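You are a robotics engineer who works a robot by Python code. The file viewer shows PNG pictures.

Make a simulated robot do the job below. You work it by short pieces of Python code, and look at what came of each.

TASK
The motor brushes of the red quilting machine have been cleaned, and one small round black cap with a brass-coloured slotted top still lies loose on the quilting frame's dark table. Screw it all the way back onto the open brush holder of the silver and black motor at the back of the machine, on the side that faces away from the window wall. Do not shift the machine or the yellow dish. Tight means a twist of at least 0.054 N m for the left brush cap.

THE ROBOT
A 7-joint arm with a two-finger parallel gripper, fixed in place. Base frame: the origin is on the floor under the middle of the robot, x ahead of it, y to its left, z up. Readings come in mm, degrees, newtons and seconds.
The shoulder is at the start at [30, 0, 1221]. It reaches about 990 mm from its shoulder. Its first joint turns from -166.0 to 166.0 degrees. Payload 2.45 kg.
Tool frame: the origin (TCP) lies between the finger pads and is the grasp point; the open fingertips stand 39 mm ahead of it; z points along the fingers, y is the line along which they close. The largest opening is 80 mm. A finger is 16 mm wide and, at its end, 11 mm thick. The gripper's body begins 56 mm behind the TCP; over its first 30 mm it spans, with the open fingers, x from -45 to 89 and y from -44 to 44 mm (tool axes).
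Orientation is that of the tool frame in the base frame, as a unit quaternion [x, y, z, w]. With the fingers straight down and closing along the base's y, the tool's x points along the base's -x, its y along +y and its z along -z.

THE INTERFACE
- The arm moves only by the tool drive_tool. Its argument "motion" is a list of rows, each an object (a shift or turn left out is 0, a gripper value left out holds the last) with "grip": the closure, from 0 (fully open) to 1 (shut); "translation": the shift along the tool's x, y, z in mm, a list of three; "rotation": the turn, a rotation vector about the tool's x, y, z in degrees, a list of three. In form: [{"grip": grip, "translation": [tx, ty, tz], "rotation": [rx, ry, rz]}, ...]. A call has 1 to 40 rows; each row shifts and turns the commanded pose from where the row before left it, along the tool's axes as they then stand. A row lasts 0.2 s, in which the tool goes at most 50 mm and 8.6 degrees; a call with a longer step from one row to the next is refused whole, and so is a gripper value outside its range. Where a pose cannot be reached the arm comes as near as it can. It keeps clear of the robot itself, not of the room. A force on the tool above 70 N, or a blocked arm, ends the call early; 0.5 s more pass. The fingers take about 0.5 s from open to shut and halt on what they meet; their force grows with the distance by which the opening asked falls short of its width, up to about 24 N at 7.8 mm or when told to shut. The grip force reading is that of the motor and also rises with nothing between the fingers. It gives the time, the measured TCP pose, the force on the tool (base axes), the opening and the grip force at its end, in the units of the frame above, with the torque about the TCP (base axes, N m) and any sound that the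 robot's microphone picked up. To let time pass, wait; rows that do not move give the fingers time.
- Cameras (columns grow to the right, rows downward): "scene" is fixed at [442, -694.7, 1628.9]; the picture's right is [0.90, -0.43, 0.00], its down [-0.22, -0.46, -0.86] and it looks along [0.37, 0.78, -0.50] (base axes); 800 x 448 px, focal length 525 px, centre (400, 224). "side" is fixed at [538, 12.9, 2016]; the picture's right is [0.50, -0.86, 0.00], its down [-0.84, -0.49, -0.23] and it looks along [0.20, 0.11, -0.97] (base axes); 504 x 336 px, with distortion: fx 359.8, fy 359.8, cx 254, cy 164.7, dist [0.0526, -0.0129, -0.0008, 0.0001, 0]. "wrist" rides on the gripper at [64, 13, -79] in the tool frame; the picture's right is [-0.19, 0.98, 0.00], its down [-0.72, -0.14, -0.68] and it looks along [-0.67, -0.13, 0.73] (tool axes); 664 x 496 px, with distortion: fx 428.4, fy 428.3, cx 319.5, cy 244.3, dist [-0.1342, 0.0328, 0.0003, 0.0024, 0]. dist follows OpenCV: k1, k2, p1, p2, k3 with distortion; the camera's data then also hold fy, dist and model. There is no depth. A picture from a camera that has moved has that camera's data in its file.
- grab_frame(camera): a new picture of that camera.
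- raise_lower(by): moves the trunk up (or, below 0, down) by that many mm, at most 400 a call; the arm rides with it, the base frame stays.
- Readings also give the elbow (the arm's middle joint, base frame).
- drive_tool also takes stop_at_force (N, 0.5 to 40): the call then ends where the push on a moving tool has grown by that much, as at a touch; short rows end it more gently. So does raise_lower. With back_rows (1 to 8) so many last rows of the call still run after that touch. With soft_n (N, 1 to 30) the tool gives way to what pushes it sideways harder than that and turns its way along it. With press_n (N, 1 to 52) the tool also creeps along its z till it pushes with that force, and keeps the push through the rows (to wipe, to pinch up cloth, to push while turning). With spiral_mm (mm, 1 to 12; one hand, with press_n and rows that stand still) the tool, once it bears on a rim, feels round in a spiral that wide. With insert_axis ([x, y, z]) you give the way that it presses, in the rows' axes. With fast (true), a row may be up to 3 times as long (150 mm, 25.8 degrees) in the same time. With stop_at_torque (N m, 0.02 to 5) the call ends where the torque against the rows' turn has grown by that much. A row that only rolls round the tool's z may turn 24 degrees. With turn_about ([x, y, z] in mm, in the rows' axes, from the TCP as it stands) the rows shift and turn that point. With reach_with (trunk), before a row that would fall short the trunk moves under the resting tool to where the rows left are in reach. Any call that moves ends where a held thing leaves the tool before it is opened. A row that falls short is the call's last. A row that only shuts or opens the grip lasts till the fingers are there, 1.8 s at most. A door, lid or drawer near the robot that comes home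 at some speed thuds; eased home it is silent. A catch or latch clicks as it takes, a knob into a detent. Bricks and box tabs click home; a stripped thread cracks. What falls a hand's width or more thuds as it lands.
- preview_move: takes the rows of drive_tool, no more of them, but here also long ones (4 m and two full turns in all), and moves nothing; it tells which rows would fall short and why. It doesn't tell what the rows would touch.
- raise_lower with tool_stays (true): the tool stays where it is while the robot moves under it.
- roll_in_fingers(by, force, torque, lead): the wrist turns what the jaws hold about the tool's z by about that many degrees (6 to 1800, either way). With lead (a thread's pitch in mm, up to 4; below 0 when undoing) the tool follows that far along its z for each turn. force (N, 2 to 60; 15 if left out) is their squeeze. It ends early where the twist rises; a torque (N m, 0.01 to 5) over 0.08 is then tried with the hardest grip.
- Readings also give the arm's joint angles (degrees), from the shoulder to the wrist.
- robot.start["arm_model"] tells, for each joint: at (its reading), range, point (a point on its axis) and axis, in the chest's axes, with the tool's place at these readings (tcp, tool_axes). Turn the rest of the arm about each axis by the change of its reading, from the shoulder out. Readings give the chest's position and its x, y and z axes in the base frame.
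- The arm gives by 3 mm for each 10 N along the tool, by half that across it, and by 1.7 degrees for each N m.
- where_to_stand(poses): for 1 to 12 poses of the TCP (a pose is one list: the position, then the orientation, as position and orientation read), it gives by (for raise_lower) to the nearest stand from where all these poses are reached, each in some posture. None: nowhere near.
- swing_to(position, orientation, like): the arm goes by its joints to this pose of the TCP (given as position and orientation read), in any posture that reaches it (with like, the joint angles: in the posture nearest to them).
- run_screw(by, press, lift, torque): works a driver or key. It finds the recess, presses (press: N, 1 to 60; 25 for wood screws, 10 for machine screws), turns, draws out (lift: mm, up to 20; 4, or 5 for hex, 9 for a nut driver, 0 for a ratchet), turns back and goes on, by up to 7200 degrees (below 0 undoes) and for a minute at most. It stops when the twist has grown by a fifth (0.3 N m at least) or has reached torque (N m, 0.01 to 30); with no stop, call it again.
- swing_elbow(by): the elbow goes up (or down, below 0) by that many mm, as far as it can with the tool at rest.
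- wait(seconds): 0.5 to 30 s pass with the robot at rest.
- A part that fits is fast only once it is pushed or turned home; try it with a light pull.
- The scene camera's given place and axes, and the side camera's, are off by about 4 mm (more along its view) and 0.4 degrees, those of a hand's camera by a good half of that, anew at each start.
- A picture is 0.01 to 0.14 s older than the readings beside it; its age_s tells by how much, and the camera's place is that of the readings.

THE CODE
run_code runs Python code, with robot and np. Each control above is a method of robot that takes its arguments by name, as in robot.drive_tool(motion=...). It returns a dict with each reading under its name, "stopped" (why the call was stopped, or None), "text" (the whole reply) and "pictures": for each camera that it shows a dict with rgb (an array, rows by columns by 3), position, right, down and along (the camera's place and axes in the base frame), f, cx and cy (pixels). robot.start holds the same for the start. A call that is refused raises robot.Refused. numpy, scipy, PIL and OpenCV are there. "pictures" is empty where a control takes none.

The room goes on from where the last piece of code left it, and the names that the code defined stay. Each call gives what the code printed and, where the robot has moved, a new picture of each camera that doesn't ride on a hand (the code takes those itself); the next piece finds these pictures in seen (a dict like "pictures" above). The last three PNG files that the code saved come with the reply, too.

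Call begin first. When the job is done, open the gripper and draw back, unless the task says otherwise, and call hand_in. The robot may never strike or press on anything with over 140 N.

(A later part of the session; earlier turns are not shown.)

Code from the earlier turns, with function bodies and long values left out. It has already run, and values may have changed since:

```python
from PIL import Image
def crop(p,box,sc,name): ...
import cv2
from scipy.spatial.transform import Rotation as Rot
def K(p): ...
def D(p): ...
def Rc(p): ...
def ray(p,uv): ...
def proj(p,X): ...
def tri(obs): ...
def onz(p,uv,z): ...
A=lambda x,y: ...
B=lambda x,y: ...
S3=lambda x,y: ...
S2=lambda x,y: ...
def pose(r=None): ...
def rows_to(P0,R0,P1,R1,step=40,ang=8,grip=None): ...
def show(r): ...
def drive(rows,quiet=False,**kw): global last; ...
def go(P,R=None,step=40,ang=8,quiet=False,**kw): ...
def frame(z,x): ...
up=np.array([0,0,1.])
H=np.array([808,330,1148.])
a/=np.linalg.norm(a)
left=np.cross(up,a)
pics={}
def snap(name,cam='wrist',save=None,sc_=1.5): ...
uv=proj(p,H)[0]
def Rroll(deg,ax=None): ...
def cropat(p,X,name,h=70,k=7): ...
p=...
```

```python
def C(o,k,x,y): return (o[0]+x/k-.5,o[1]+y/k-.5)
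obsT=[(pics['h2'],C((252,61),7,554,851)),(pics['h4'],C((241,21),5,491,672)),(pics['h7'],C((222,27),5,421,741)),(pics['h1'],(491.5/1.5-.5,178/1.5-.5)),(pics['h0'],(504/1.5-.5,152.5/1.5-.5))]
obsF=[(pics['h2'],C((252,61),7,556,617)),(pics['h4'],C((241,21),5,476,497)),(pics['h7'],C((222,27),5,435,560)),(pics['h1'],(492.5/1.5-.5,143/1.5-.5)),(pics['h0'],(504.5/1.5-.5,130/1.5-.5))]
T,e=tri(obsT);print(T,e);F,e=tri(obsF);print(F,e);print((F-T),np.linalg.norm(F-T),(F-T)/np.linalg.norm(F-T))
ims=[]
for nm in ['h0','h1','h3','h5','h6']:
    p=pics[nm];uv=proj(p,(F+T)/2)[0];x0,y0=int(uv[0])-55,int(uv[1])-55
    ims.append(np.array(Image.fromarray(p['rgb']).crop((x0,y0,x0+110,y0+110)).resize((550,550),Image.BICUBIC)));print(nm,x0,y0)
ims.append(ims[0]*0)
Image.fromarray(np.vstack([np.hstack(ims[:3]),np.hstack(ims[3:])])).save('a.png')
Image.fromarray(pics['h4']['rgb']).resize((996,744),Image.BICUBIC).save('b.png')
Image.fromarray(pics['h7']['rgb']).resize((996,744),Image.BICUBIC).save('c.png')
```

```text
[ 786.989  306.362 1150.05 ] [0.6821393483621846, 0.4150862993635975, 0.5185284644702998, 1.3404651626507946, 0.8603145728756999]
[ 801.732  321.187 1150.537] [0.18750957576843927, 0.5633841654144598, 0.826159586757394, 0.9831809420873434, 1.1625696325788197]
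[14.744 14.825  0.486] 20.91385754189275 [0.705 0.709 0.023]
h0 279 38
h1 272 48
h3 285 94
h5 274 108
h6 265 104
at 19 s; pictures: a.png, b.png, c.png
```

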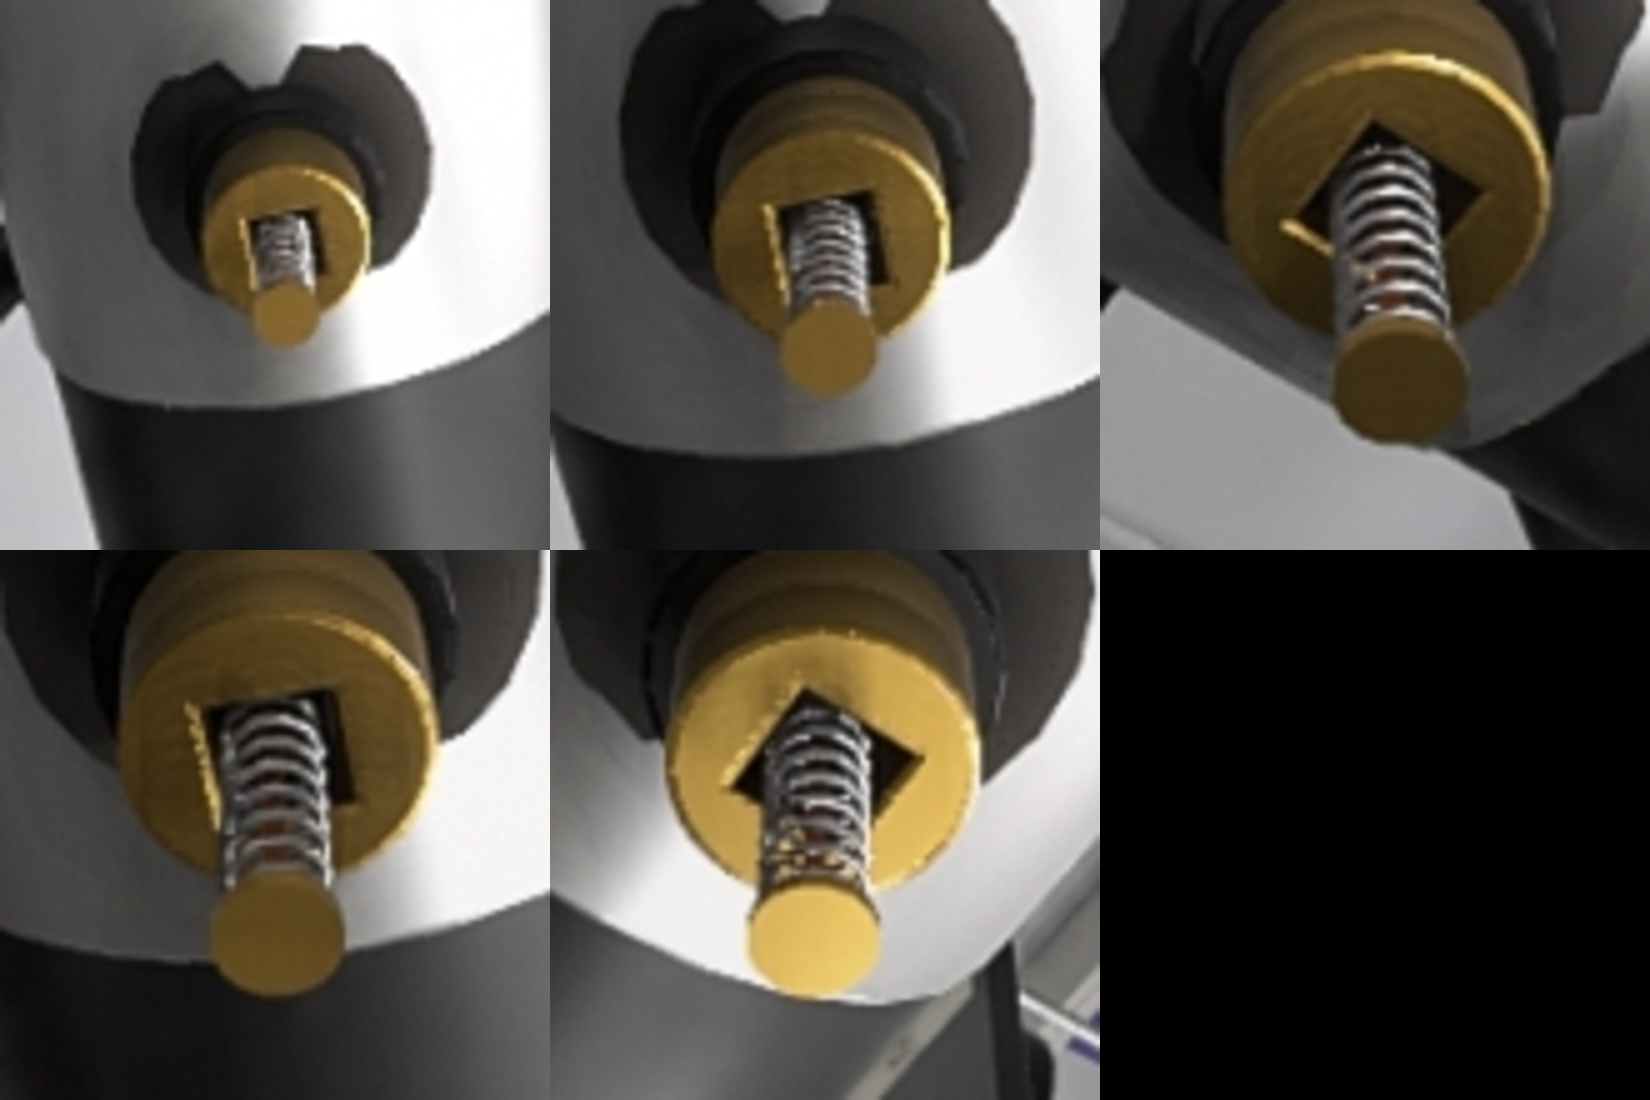

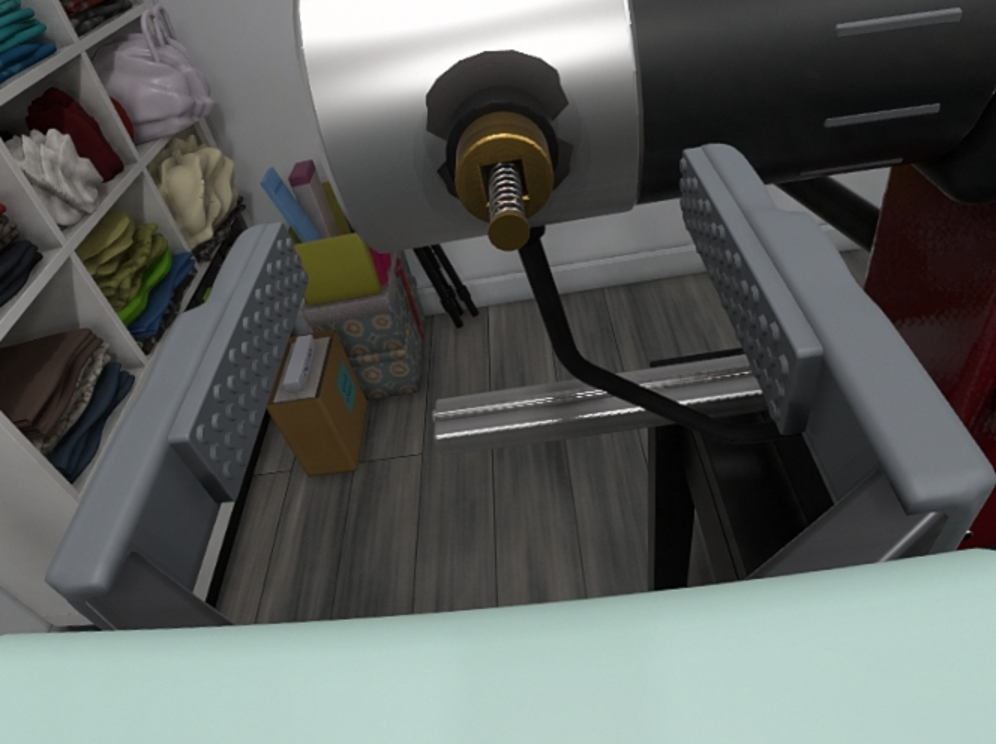

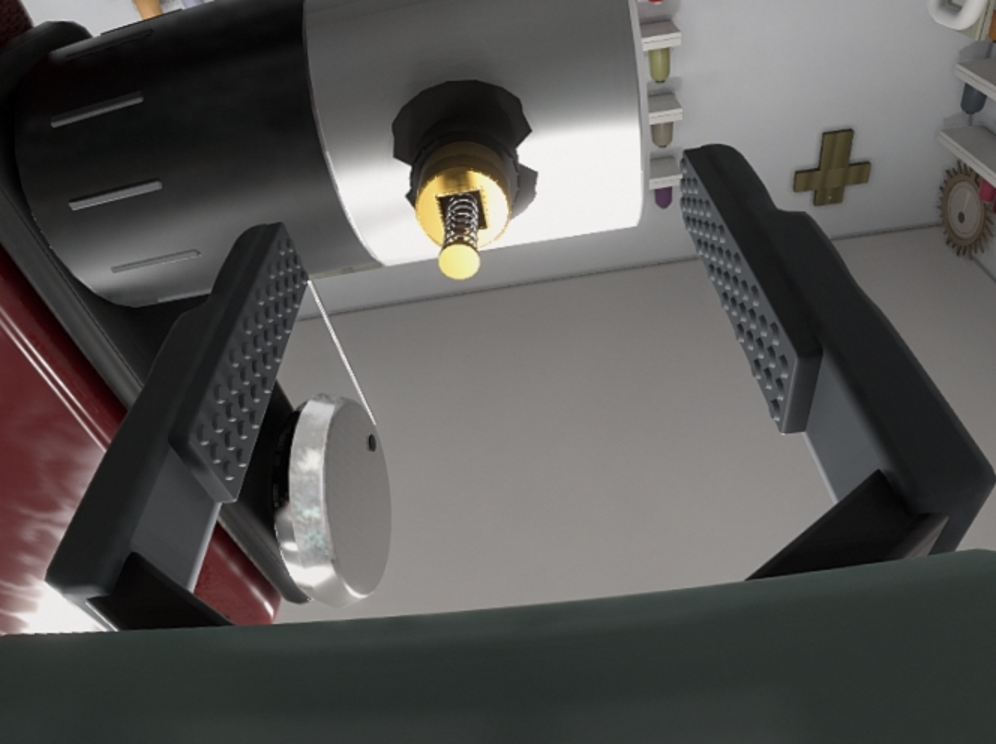

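```python
from scipy.optimize import least_squares
obsT+= [(pics['h3'],C((285,94),5,1402-1100,388)),(pics['h5'],C((274,108),5,278,939-550)),(pics['h6'],C((265,104),5,814-550,941-550))]
obsF+= [(pics['h3'],C((285,94),5,1388-1100,201)),(pics['h5'],C((274,108),5,278,756-550)),(pics['h6'],C((265,104),5,823-550,768-550))]
obsT[3]=(pics['h1'],C((272,48),5,829-550,352));obsT[4]=(pics['h0'],C((279,38),5,286,317))
obsF[3]=(pics['h1'],C((272,48),5,832-550,243));obsF[4]=(pics['h0'],C((279,38),5,286,245))
# camera pose in tool frame
for nm in ['h2','h4','h7']:
    p=pics[nm];P_,R_=p['tcp'];print(R_.T@(p['position']-P_),(R_.T@Rc(p)).T.ravel())
def corr(p,c):
    q=dict(p);R=Rc(p);q['position']=np.array(p['position'])+R@c[:3]
    R2=R@Rot.from_rotvec(np.radians(c[3:6])).as_matrix();q['right'],q['down'],q['along']=R2.T;return q
# far features for the rotation part
sift=cv2.SIFT_create(3000)
mask=np.full((496,664),255,np.uint8)
for poly in ([(0,415),(25,385),(120,200),(175,140),(212,180),(160,340),(160,420),(490,380),(525,295),(445,130),(455,88),(500,92),(560,150),(664,300),(664,496),(0,496)],):
    cv2.fillPoly(mask,[np.array(poly,np.int32)],0)
def feats(p):
    g=cv2.cvtColor(p['rgb'],cv2.COLOR_RGB2GRAY);return sift.detectAndCompute(g,mask)
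ft={n:feats(pics[n]) for n in ['h0','h1','h2','h3','h4','h5','h6','h7']}
def nrm(p,uv): return cv2.undistortPointsIter(np.array(uv,float).reshape(-1,1,2),K(p),D(p),None,None,(3,100,1e-9))[:,0]
def epi(p,q,n1,n2):
    d1=np.c_[n1,np.ones(len(n1))]@Rc(p).T;d2=np.c_[n2,np.ones(len(n2))]@Rc(q).T
    d1/=np.linalg.norm(d1,axis=1)[:,None];d2/=np.linalg.norm(d2,axis=1)[:,None]
    b=np.array(q['position'])-p['position'];nn=np.cross(b,d1);nn/=np.linalg.norm(nn,axis=1)[:,None]
    return (nn*d2).sum(1)*428
M=[]
import itertools
bf=cv2.BFMatcher()
for n1,n2 in itertools.combinations(ft,2):
    if np.linalg.norm(pics[n1]['position']-pics[n2]['position'])<30: continue
    m=[x for x,y in bf.knnMatch(ft[n1][1],ft[n2][1],k=2) if x.distance<.7*y.distance]
    if len(m)<5: continue
    u1=nrm(pics[n1],[ft[n1][0][x.queryIdx].pt for x in m]);u2=nrm(pics[n2],[ft[n2][0][x.trainIdx].pt for x in m])
    e=epi(pics[n1],pics[n2],u1,u2);ok=abs(e)<5
    print(n1,n2,len(m),ok.sum(),np.median(e[ok]) if ok.any() else None)
    if ok.sum()>=5: M.append((n1,n2,u1[ok],u2[ok]))
def res(x,useM=True):
    c=x[:6];out=[c[:3]/2.0,c[3:]/.25]
    for X,obs in ((x[6:9],obsT),(x[9:12],obsF)):
        for p,uv in obs: out.append((proj(corr(p,c),X)[0]-uv)/1.0)
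    if useM:
        for n1,n2,u1,u2 in M: out.append(epi(corr(pics[n1],c),corr(pics[n2],c),u1,u2)/np.sqrt(len(u1))*1.5)
    return np.concatenate(out)
for um in (False,True):
    o=least_squares(res,np.r_[np.zeros(6),T,F],args=(um,),loss='soft_l1');print(o.x,o.fun[6:38].round(1));d=o.x[9:12]-o.x[6:9];print(d/np.linalg.norm(d),np.linalg.norm(d))
    print(np.sqrt(np.diag(np.linalg.inv(o.jac.T@o.jac))))
cal=o.x[:6];T=o.x[6:9];F=o.x[9:12]
```

```text
[ 65.281  12.277 -78.053] [-0.194  0.981 -0.001 -0.716 -0.142 -0.683 -0.671 -0.131  0.73 ]
[ 63.907  10.889 -77.19 ] [-0.193  0.981 -0.002 -0.719 -0.143 -0.68  -0.668 -0.13   0.733]
[ 64.175  12.986 -79.754] [-0.195  0.981 -0.001 -0.718 -0.143 -0.682 -0.669 -0.132  0.732]
h0 h1 84 67 0.9608956559121609
h0 h2 53 37 1.0316822763451674
h0 h3 20 6 -0.893237680021326
h0 h4 13 1 -1.1745901462046386
h0 h5 69 45 0.6140998958073418
h0 h6 30 7 1.1000533755538544
h0 h7 16 4 -2.3275259143946103
h1 h2 81 61 -0.0728882888072857
h1 h3 22 11 0.10171478527966243
h1 h4 20 2 -1.2699215409497993
h1 h5 80 58 -0.39709239681203545
h1 h6 40 9 -0.7835695617941358
h1 h7 20 3 -3.6738317552721367
h2 h3 28 5 -2.2188942974418016
h2 h4 17 7 -0.4970484643237968
h2 h6 40 7 1.0569367479926615
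h2 h7 15 3 -0.7706486768255862
h3 h4 48 29 0.6159470727637011
h3 h5 30 12 -0.4355390370350809
h3 h6 30 6 0.4047496100470307
h3 h7 9 1 -2.690377728039362
h4 h5 11 5 2.370766296027615
h4 h6 22 0 None
h4 h7 15 1 0.9871620299065911
h5 h6 39 8 0.6501040945671652
h5 h7 26 3 -0.8652259945199493
h6 h7 23 7 -3.024952092564325
[   0.608   -2.056   -1.37    -0.21    -0.292   -0.066  789.55   308.411
 1149.851  804.44   323.175 1150.29 ] [-0.   2.6  2.   0.1 -1.2  1.2  0.4 -1.6 -0.8  1.2 -2.7 -0.   0.2 -0.8
  1.  -2.4 -0.2  1.9  2.3 -0.1 -1.2  2.7  0.2 -1.6 -0.7  1.2 -1.8  0.3
  0.4 -1.6  0.9 -2.8]
[0.71  0.704 0.021] 20.97328656893436
[0.593 2.805 2.445 0.277 0.244 0.249 3.288 3.028 0.286 3.609 3.332 0.343]
[   0.714   -2.52    -1.478   -0.365   -0.365    0.25   789.683  308.494
 1149.906  804.39   323.105 1150.421] [ 0.   2.6  1.7  0.  -1.4  1.7  0.1 -1.8 -1.1  0.7 -2.7 -0.1  0.3 -0.6
  0.9 -2.1 -0.1  2.1  1.8 -0.1 -1.5  3.5 -0.  -1.8 -0.9  0.7 -1.9  0.3
  0.5 -1.3  0.9 -2.2]
[0.709 0.705 0.025] 20.736866215175663
[0.461 2.347 2.375 0.119 0.246 0.276 2.596 2.448 0.209 2.71  2.544 0.238]
at 19 s; pictures: none, as the robot has not moved
```

```python
r=go(H-200*a+30*left,Rroll(-90),quiet=True);show(r)
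Rd=frame([0,0,-1],[-1,0,0])
P0,R0=pose()
print(robot.preview_move(motion=rows_to(P0,R0,np.array([620,0,1100.]),Rd))['text'])
r=go([620,0,1100],Rd,quiet=True);show(r)
r=go([756,-131,930],Rd,quiet=True);show(r)
last=robot.wait(seconds=0.5);show(last)
p=snap('c0',save='a.png')
```

```text
{'time_s': 20.2, 'position': [642.5, 211.4, 1149.0], 'orientation': [-0.264, 0.655, 0.269, 0.654], 'wrist_force': [0.6, -0.2, 0.3], 'moment': [0.03, 0.0, 0.0], 'gripper_width': 80.0, 'finger_force': 0.0, 'joint angles': [-5.0, 43.5, 4.1, 116.7, 141.7, 72.5, -169.9], 'elbow': [338.4, 28.3, 1486.4], 'stopped': None}
every row is in reach
{'time_s': 23.6, 'position': [621.6, -1.2, 1102.0], 'orientation': [-0.002, 1.0, -0.004, -0.001], 'wrist_force': [-0.3, 0.9, -0.9], 'moment': [0.0, 0.02, -0.03], 'gripper_width': 80.0, 'finger_force': 0.0, 'joint angles': [-22.9, 42.2, -33.5, 92.4, 26.8, 53.6, -20.0], 'elbow': [310.7, 96.3, 1499.4], 'stopped': None}
{'time_s': 25.6, 'position': [755.4, -129.5, 928.6], 'orientation': [-0.003, 1.0, 0.0, 0.0], 'wrist_force': [0.2, -0.2, -0.2], 'moment': [-0.04, -0.02, 0.01], 'gripper_width': 80.0, 'finger_force': 0.1, 'joint angles': [-0.3, 75.6, -26.6, 49.3, 29.8, 60.4, -22.8], 'elbow': [435.0, -12.6, 1286.1], 'stopped': None}
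{'time_s': 26.1, 'position': [755.2, -129.1, 929.2], 'orientation': [-0.001, 1.0, -0.001, 0.0], 'wrist_force': [0.3, 0.1, -0.7], 'moment': [-0.04, -0.01, 0.0], 'gripper_width': 80.0, 'finger_force': 0.1, 'joint angles': [-0.2, 75.5, -26.6, 49.4, 29.8, 60.2, -22.9], 'elbow': [428.8, -18.0, 1287.8], 'stopped': None}
at 26 s; pictures: scene, side, a.png
```

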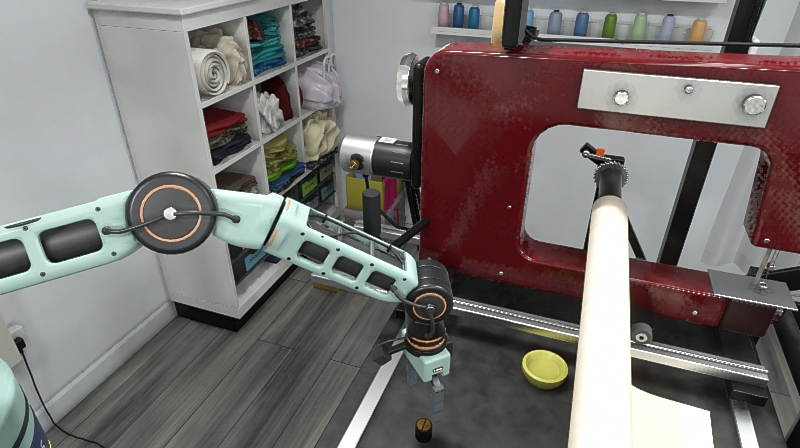

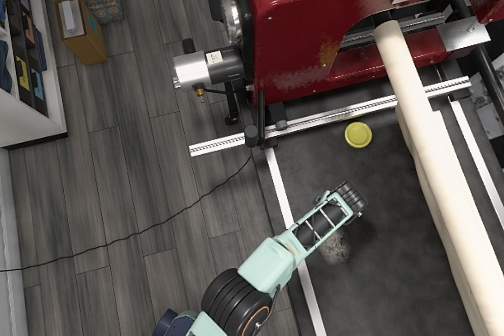

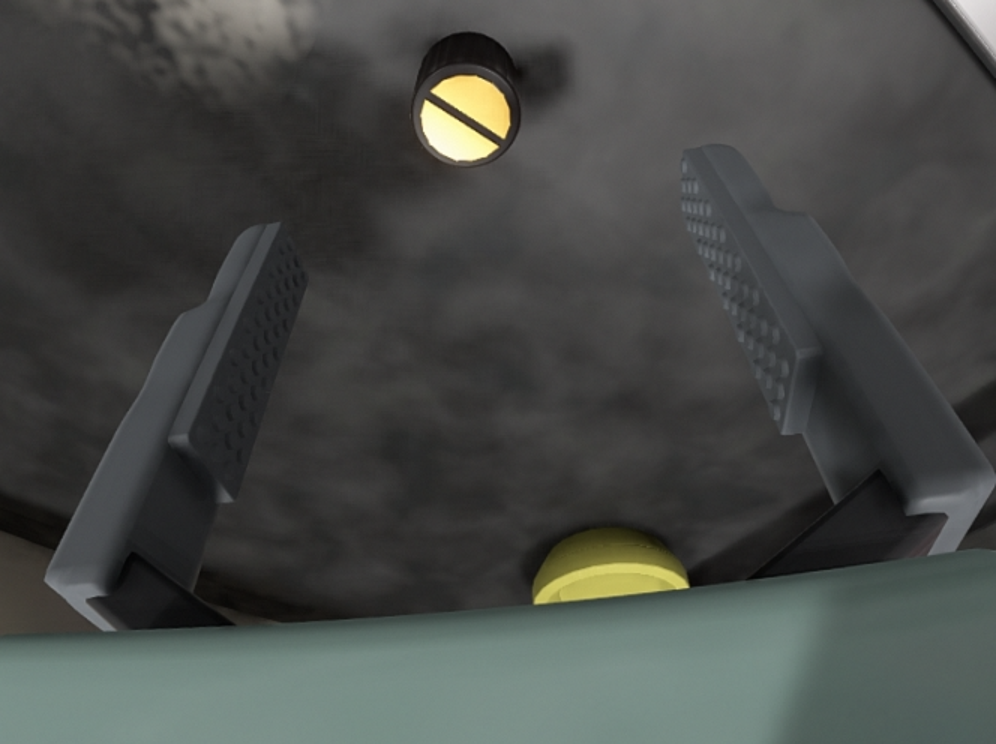

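```python
def settle(t=0.5):
    global last
    last=robot.wait(seconds=t);return last
def Rdz(deg): return Rd@Rot.from_euler('z',deg,degrees=True).as_matrix()
C0=np.array([756,-131,828.])
ims=[]
for nm,deg in [('c1',-90),('c2',90),('c3',0)]:
    if nm=='c2': go([756,-131,885],Rdz(0),quiet=True)
    r=go([756,-131,885],Rdz(deg),quiet=True);show(settle())
    p=snap(nm)
    uv=proj(p,C0-[0,0,10])[0];x0,y0=int(uv[0])-90,int(uv[1])-90;print(nm,x0,y0)
    crop(p,(x0,y0,x0+180,y0+180),5,nm+'.png')
```

```text
{'time_s': 29.3, 'position': [755.4, -131.8, 886.3], 'orientation': [-0.706, 0.708, 0.002, 0.002], 'wrist_force': [-0.7, -0.6, -0.2], 'moment': [0.02, -0.01, 0.02], 'gripper_width': 80.0, 'finger_force': 0.1, 'joint angles': [5.6, 78.7, -12.6, 45.7, 15.2, 56.8, -106.4], 'elbow': [433.1, -48.7, 1265.1], 'stopped': None}
c1 232 10
{'time_s': 35.7, 'position': [754.8, -130.3, 882.8], 'orientation': [0.706, 0.708, -0.002, 0.0], 'wrist_force': [0.1, -1.1, 1.0], 'moment': [0.0, 0.02, -0.01], 'gripper_width': 80.0, 'finger_force': 0.0, 'joint angles': [-3.9, 83.7, -39.9, 45.6, 46.0, 62.1, 62.5], 'elbow': [437.0, 3.0, 1235.7], 'stopped': None}
c2 232 13
{'time_s': 39.0, 'position': [756.4, -131.5, 886.4], 'orientation': [0.002, 1.0, 0.0, 0.002], 'wrist_force': [0.3, 0.0, 0.8], 'moment': [-0.02, 0.0, -0.01], 'gripper_width': 80.0, 'finger_force': 0.0, 'joint angles': [0.7, 79.9, -25.8, 46.2, 30.2, 58.7, -22.0], 'elbow': [434.2, -18.8, 1256.8], 'stopped': None}
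c3 227 2
at 39 s; pictures: scene, side, c1.png, c2.png, c3.png
```

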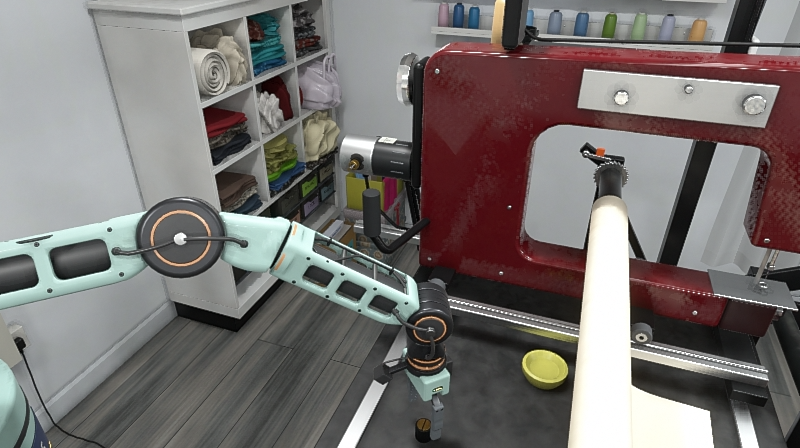

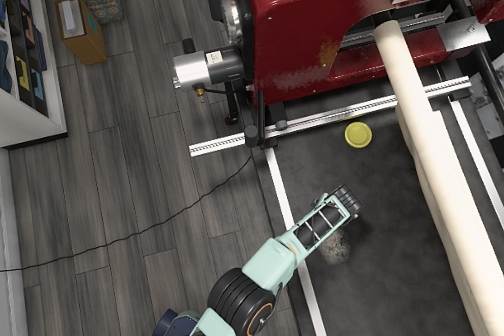

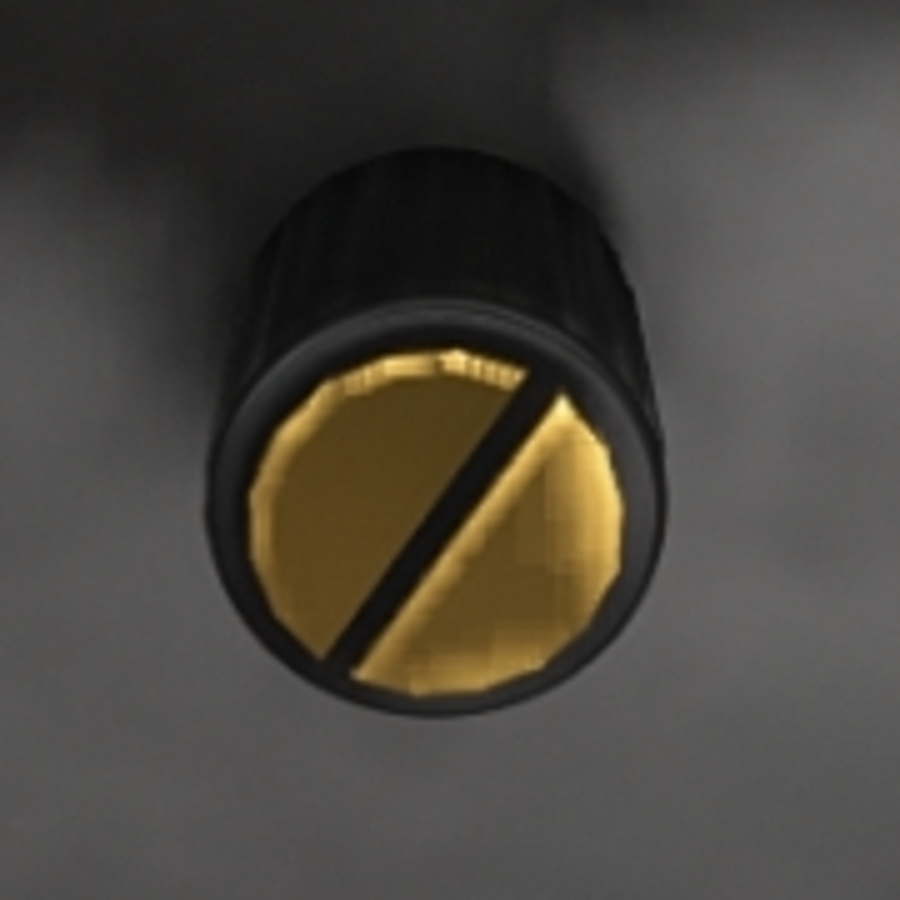

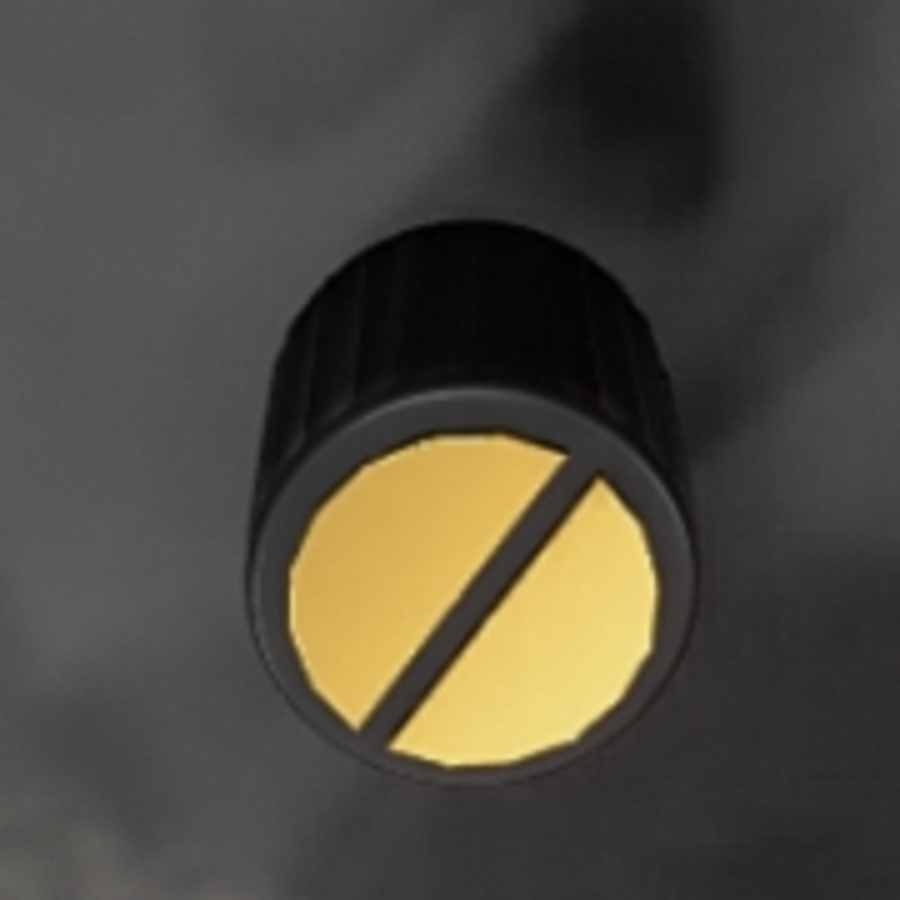

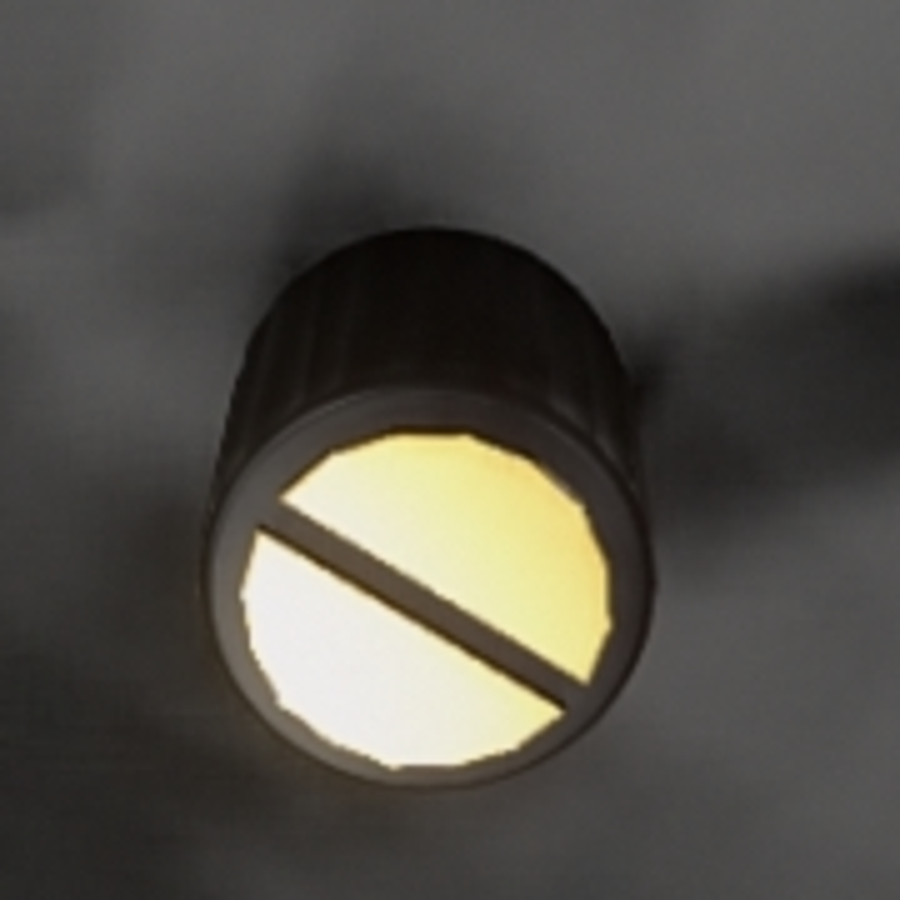

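```python
def diag(c):
    h=[np.r_[x,1.] for x in c];v=np.cross(np.cross(h[0],h[2]),np.cross(h[1],h[3]));return v[:2]/v[2]
obsC=[(pics['c1'],C((232,10),5,*diag([(528,373),(563,396),(354,678),(322,659)]))),
(pics['c2'],C((232,13),5,*diag([(568,457),(599,476),(389,747),(358,729)]))),
(pics['c3'],C((227,2),5,*diag([(281,498),(257,529),(566,710),(587,686)]))),
(pics['c0'],C((0,0),1.5,*diag([(430,92),(425,99),(500,147),(504,140)])))]
print(tri(obsC),tri([(corr(p,cal),uv) for p,uv in obsC]))
def res2(x):
    c=x[:6];out=[res(x[:12])]
    for p,uv in obsC: out.append((proj(corr(p,c),x[12:15])[0]-uv)/1.0)
    return np.concatenate(out)
o=least_squares(res2,np.r_[cal,T,F,C0],loss='soft_l1');print(o.x,o.fun[-8:].round(1))
cal=o.x[:6];T=o.x[6:9];F=o.x[9:12];CT=o.x[12:15]
for nm,org,l,r_,top in [('c1',(232,10),(205,505),(668,505),(435,146)),('c2',(232,13),(246,585),(701,585),(474,219)),('c3',(227,2),(200,590),(656,590),(432,228))]:
    p=corr(pics[nm],cal)
    L=onz(p,C(org,5,*l),CT[2]-1.5);R_=onz(p,C(org,5,*r_),CT[2]-1.5);dia=np.linalg.norm(L-R_)
    o_,d_=ray(p,C(org,5,*top))
    ts=np.linspace(100,220,2400);X=o_+ts[:,None]*d_;rr=np.linalg.norm(X[:,:2]-CT[:2],axis=1);i=np.argmax(rr<dia/2)
    print(nm,dia,(L+R_)/2,X[i])
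p=corr(pics['h5'],cal)
def onplane(p,uv,X,n):
    o_,d_=ray(p,uv);return o_+d_*((X-o_)@n)/(d_@n)
print('face dia',np.linalg.norm(onplane(p,C((274,108),5,117,756-550),F,a)-onplane(p,C((274,108),5,440,756-550),F,a)))
```

```text
(array([ 757.466, -133.547,  836.783]), [1.0898556080790986, 0.46398072767600446, 1.5889054839602916, 0.927128384459104]) (array([ 757.411, -133.656,  832.61 ]), [1.0248964799760487, 0.39610047217787203, 1.6595226735530884, 0.9542341300013879])
[   0.652   -2.96    -1.697   -0.39    -0.357    0.257  790.291  309.03
 1149.883  805.092  323.735 1150.4    757.275 -133.84   831.316] [-1.5  1.4  0.7  0.7 -4.7 -3.4  1.9 -0.9]
c1 30.933275523408017 [ 756.314 -135.711  829.816] [ 753.799 -148.896  797.043]
c2 31.20678488574248 [ 756.943 -132.841  829.816] [ 759.944 -118.47   799.659]
c3 31.006341673553916 [ 757.476 -133.084  829.816] [ 742.301 -129.826  802.624]
face dia 21.496897153400717
at 39 s; pictures: none, as the robot has not moved
```

```python
r=go([757.2,-133.6,885],Rd,quiet=True)
r=drive([{'grip':0.42},{},{}]);settle();show(last)
p=snap('c4',save='a.png')
ps=snap('s4','scene');crop(ps,(380,360,480,448),9,'b.png')
pc=corr(p,cal);P_,R_=pose()
print(proj(pc,CT)*1.5,proj(pc,P_+R_@np.array([0,0,39]))*1.5)
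```

```text
time_s: 40.6 | position: [758.1, -134.1, 884.5] | orientation: [-0.002, 1.0, 0.001, 0.001] | wrist_force: [0.2, -0.3, 0.9] | mean force: [-0.22, 0.04, -0.02] | moment: [0.0, 0.0, 0.04] | gripper_width: 46.0 | finger_force: 0.0 | joint angles: [1.1, 80.3, -25.7, 45.2, 30.0, 59.1, -22.4] | elbow: [433.4, -22.0, 1249.2] | joints allow a turn about the tool's z of: [200.0, -170.0] | trunk travel left (down, up): [-250.0, 290.0] | chest position: [-0.2, 1.0, 1217.4] | chest axes: [[1.0, 0.0, -0.0004], [0.0, 1.0, 0.0], [0.0004, 0.0, 1.0]]
{'time_s': 41.1, 'position': [758.1, -134.1, 884.5], 'orientation': [-0.002, 1.0, 0.001, 0.001], 'wrist_force': [-0.1, 0.1, -0.7], 'moment': [0.03, 0.04, 0.0], 'gripper_width': 46.0, 'finger_force': 0.1, 'joint angles': [1.1, 80.3, -25.7, 45.2, 30.0, 59.1, -22.4], 'elbow': [433.4, -22.0, 1249.2], 'stopped': None}
[[477.54  177.508]] [[477.361 213.383]]
at 41 s; pictures: scene, side, a.png, b.png
```

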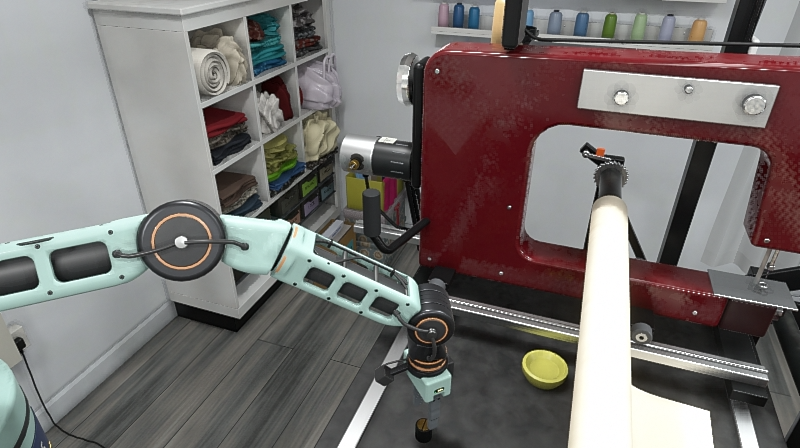

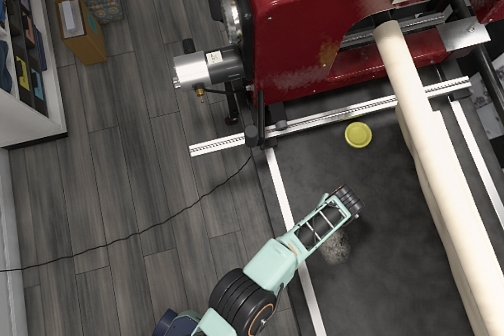

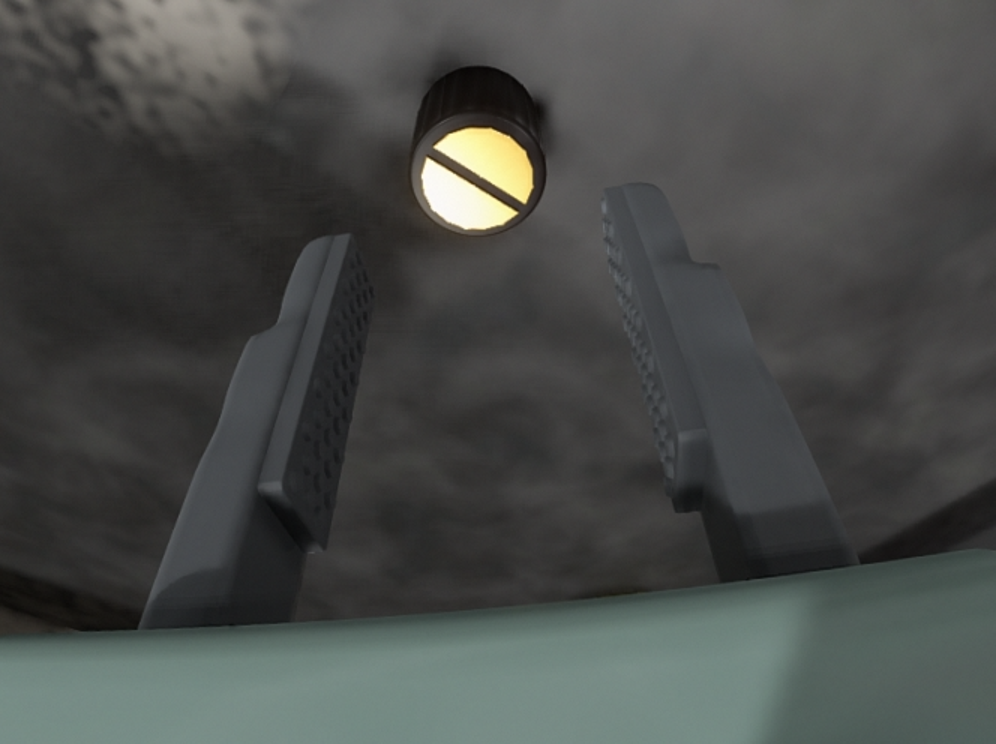

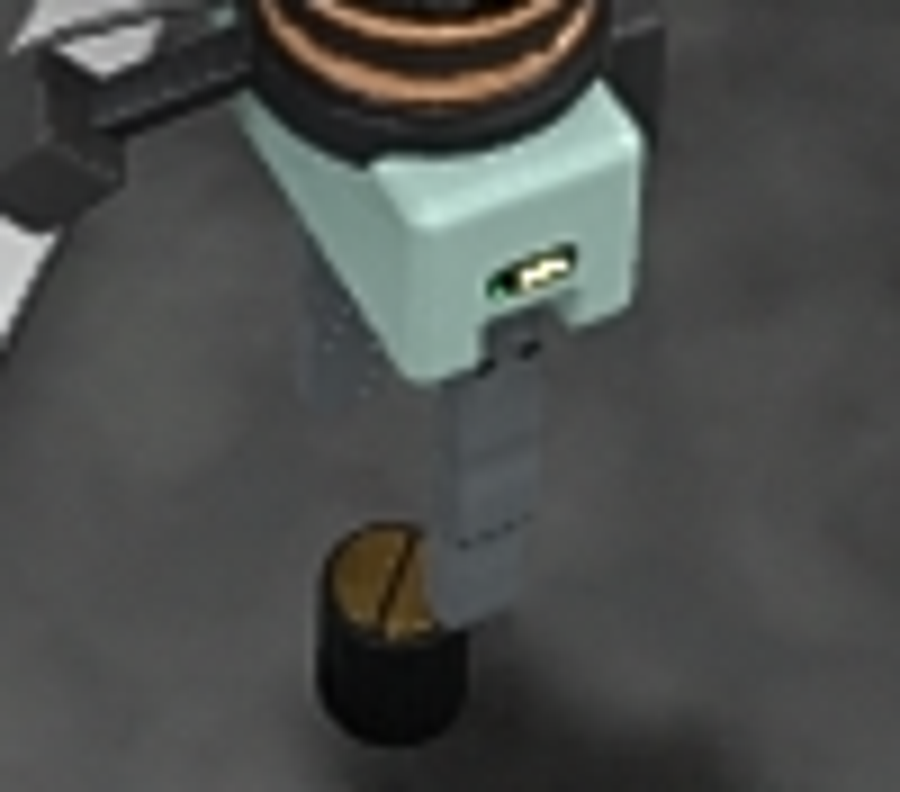

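```python
pc=corr(pics['c4'],cal);P_,R_=pics['c4']['tcp']
camT=dict(pc);camT['position']=R_.T@(pc['position']-P_);camT['right'],camT['down'],camT['along']=(R_.T@Rc(pc)).T
print(camT['position'],camT['right'],camT['down'],camT['along'])
raw=dict(pics['c4']);raw['position']=R_.T@(raw['position']-P_);raw['right'],raw['down'],raw['along']=(R_.T@Rc(pics['c4'])).T
print(raw['position'])
ey=np.array([0,1.,0])
for cam in (camT,raw):
  for w,pts in [(80,[((280,223),(684,151)),((188,436),(797,350)),((236,499),(781,433))]),(46,[((351,234),(606,188)),((281,483),(679,431)),((327,547),(674,511))])]:
    for l,r_ in pts:
        print(w,onplane(cam,C((0,0),1.5,*l),-ey*w/2,ey),onplane(cam,C((0,0),1.5,*r_),ey*w/2,ey))
  print()
im=np.array(Image.fromarray(pics['c4']['rgb']).crop((150,100,520,400)).resize((1110,900),Image.BICUBIC)).astype(float)
Image.fromarray(np.clip((im/140)**.8*255,0,255).astype(np.uint8)).save('a.png')
```

```text
[ 66.122  14.294 -78.317] [-0.202  0.979  0.002] [-0.711 -0.145 -0.688] [-0.674 -0.14   0.726]
[ 62.991  13.01  -79.101]
80 [  8.308 -40.     36.087] [10.749 40.    29.98 ]
80 [  8.226 -40.    -21.192] [ 12.309  40.    -25.244]
80 [ -6.922 -40.    -21.438] [ -2.658  40.    -25.091]
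46 [  7.833 -23.     26.593] [19.361 23.     5.754]
46 [  8.149 -23.    -31.444] [ 19.852  23.    -40.691]
46 [ -7.396 -23.    -31.323] [  4.74   23.    -39.346]

80 [  6.074 -40.     34.681] [ 7.332 40.    31.815]
80 [  5.798 -40.    -22.195] [  8.225  40.    -24.267]
80 [ -9.309 -40.    -22.222] [ -6.857  40.    -24.248]
46 [  5.974 -23.     24.685] [13.355 23.    11.602]
46 [  6.172 -23.    -32.679] [ 12.853  23.    -37.761]
46 [ -9.299 -23.    -32.313] [ -2.778  23.    -36.732]
at 41 s; pictures: a.png
```

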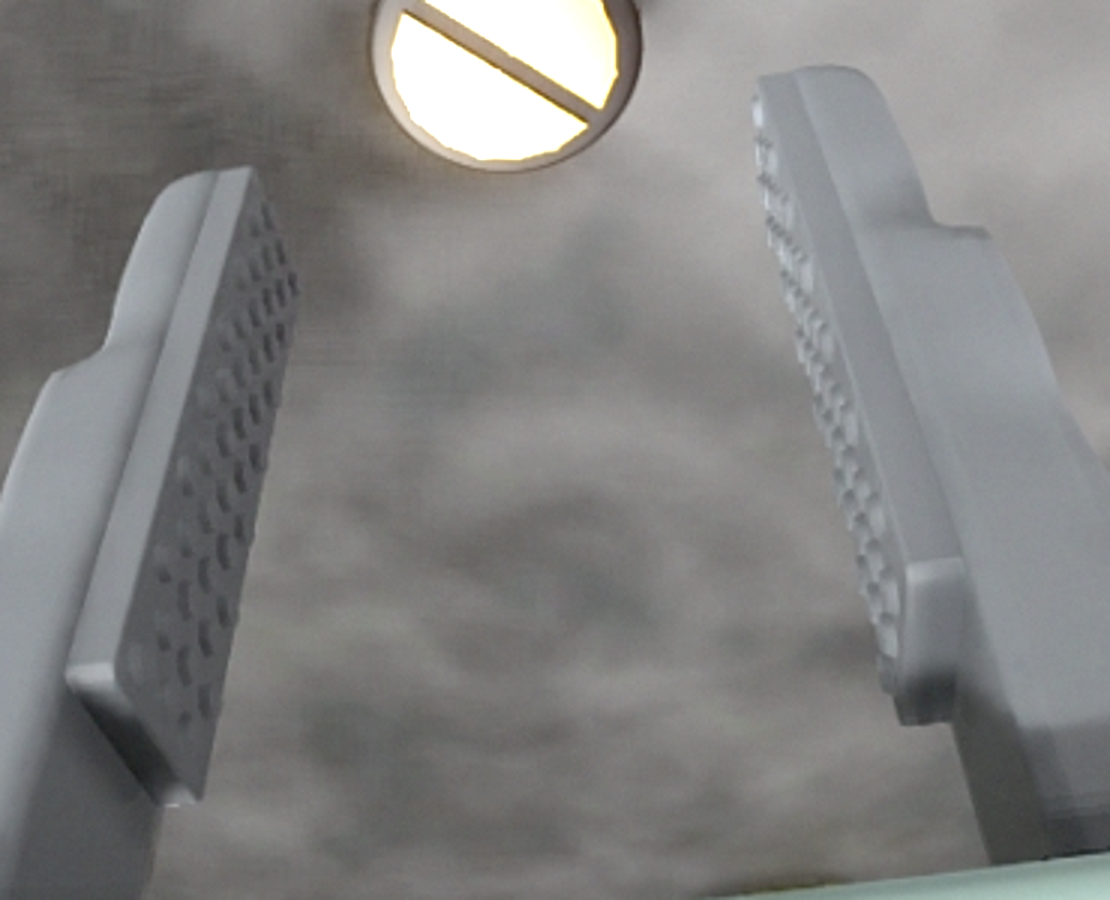

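```python
r=drive([{'grip':0.49},{}],quiet=True);show(settle())
r=go([757.0,-133.7,850],Rd,step=10,quiet=True,stop_at_force=5);show(settle())
p=snap('c5')
r=go([757.0,-133.7,834],Rd,step=4,quiet=True,stop_at_force=4);print(r['stopped']);show(settle())
p=snap('c6',save='a.png')
ps=snap('s6','scene');crop(ps,(380,360,480,448),9,'b.png')
```

```text
{'time_s': 42.6, 'position': [757.9, -133.8, 884.3], 'orientation': [-0.002, 1.0, 0.001, 0.001], 'wrist_force': [-0.7, 0.1, 0.8], 'moment': [0.0, 0.02, 0.02], 'gripper_width': 40.9, 'finger_force': 0.1, 'joint angles': [1.0, 80.3, -25.7, 45.3, 30.0, 59.1, -22.4], 'elbow': [433.4, -22.0, 1249.2], 'stopped': None}
{'time_s': 45.1, 'position': [756.5, -133.0, 849.8], 'orientation': [0.003, 1.0, 0.001, 0.0], 'wrist_force': [0.2, 0.0, -0.8], 'moment': [0.01, -0.03, 0.0], 'gripper_width': 40.9, 'finger_force': 0.1, 'joint angles': [1.8, 84.2, -25.2, 42.2, 30.0, 58.0, -21.2], 'elbow': [438.6, -30.4, 1221.2], 'stopped': None}
None
{'time_s': 46.9, 'position': [757.3, -134.9, 833.1], 'orientation': [-0.001, 1.0, 0.001, 0.0], 'wrist_force': [-0.4, 1.5, -0.4], 'moment': [-0.02, 0.02, 0.0], 'gripper_width': 40.9, 'finger_force': 0.0, 'joint angles': [2.4, 86.5, -24.9, 39.7, 29.8, 58.0, -21.2], 'elbow': [435.6, -32.9, 1208.2], 'stopped': None}
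at 47 s; pictures: scene, side, a.png, b.png
```

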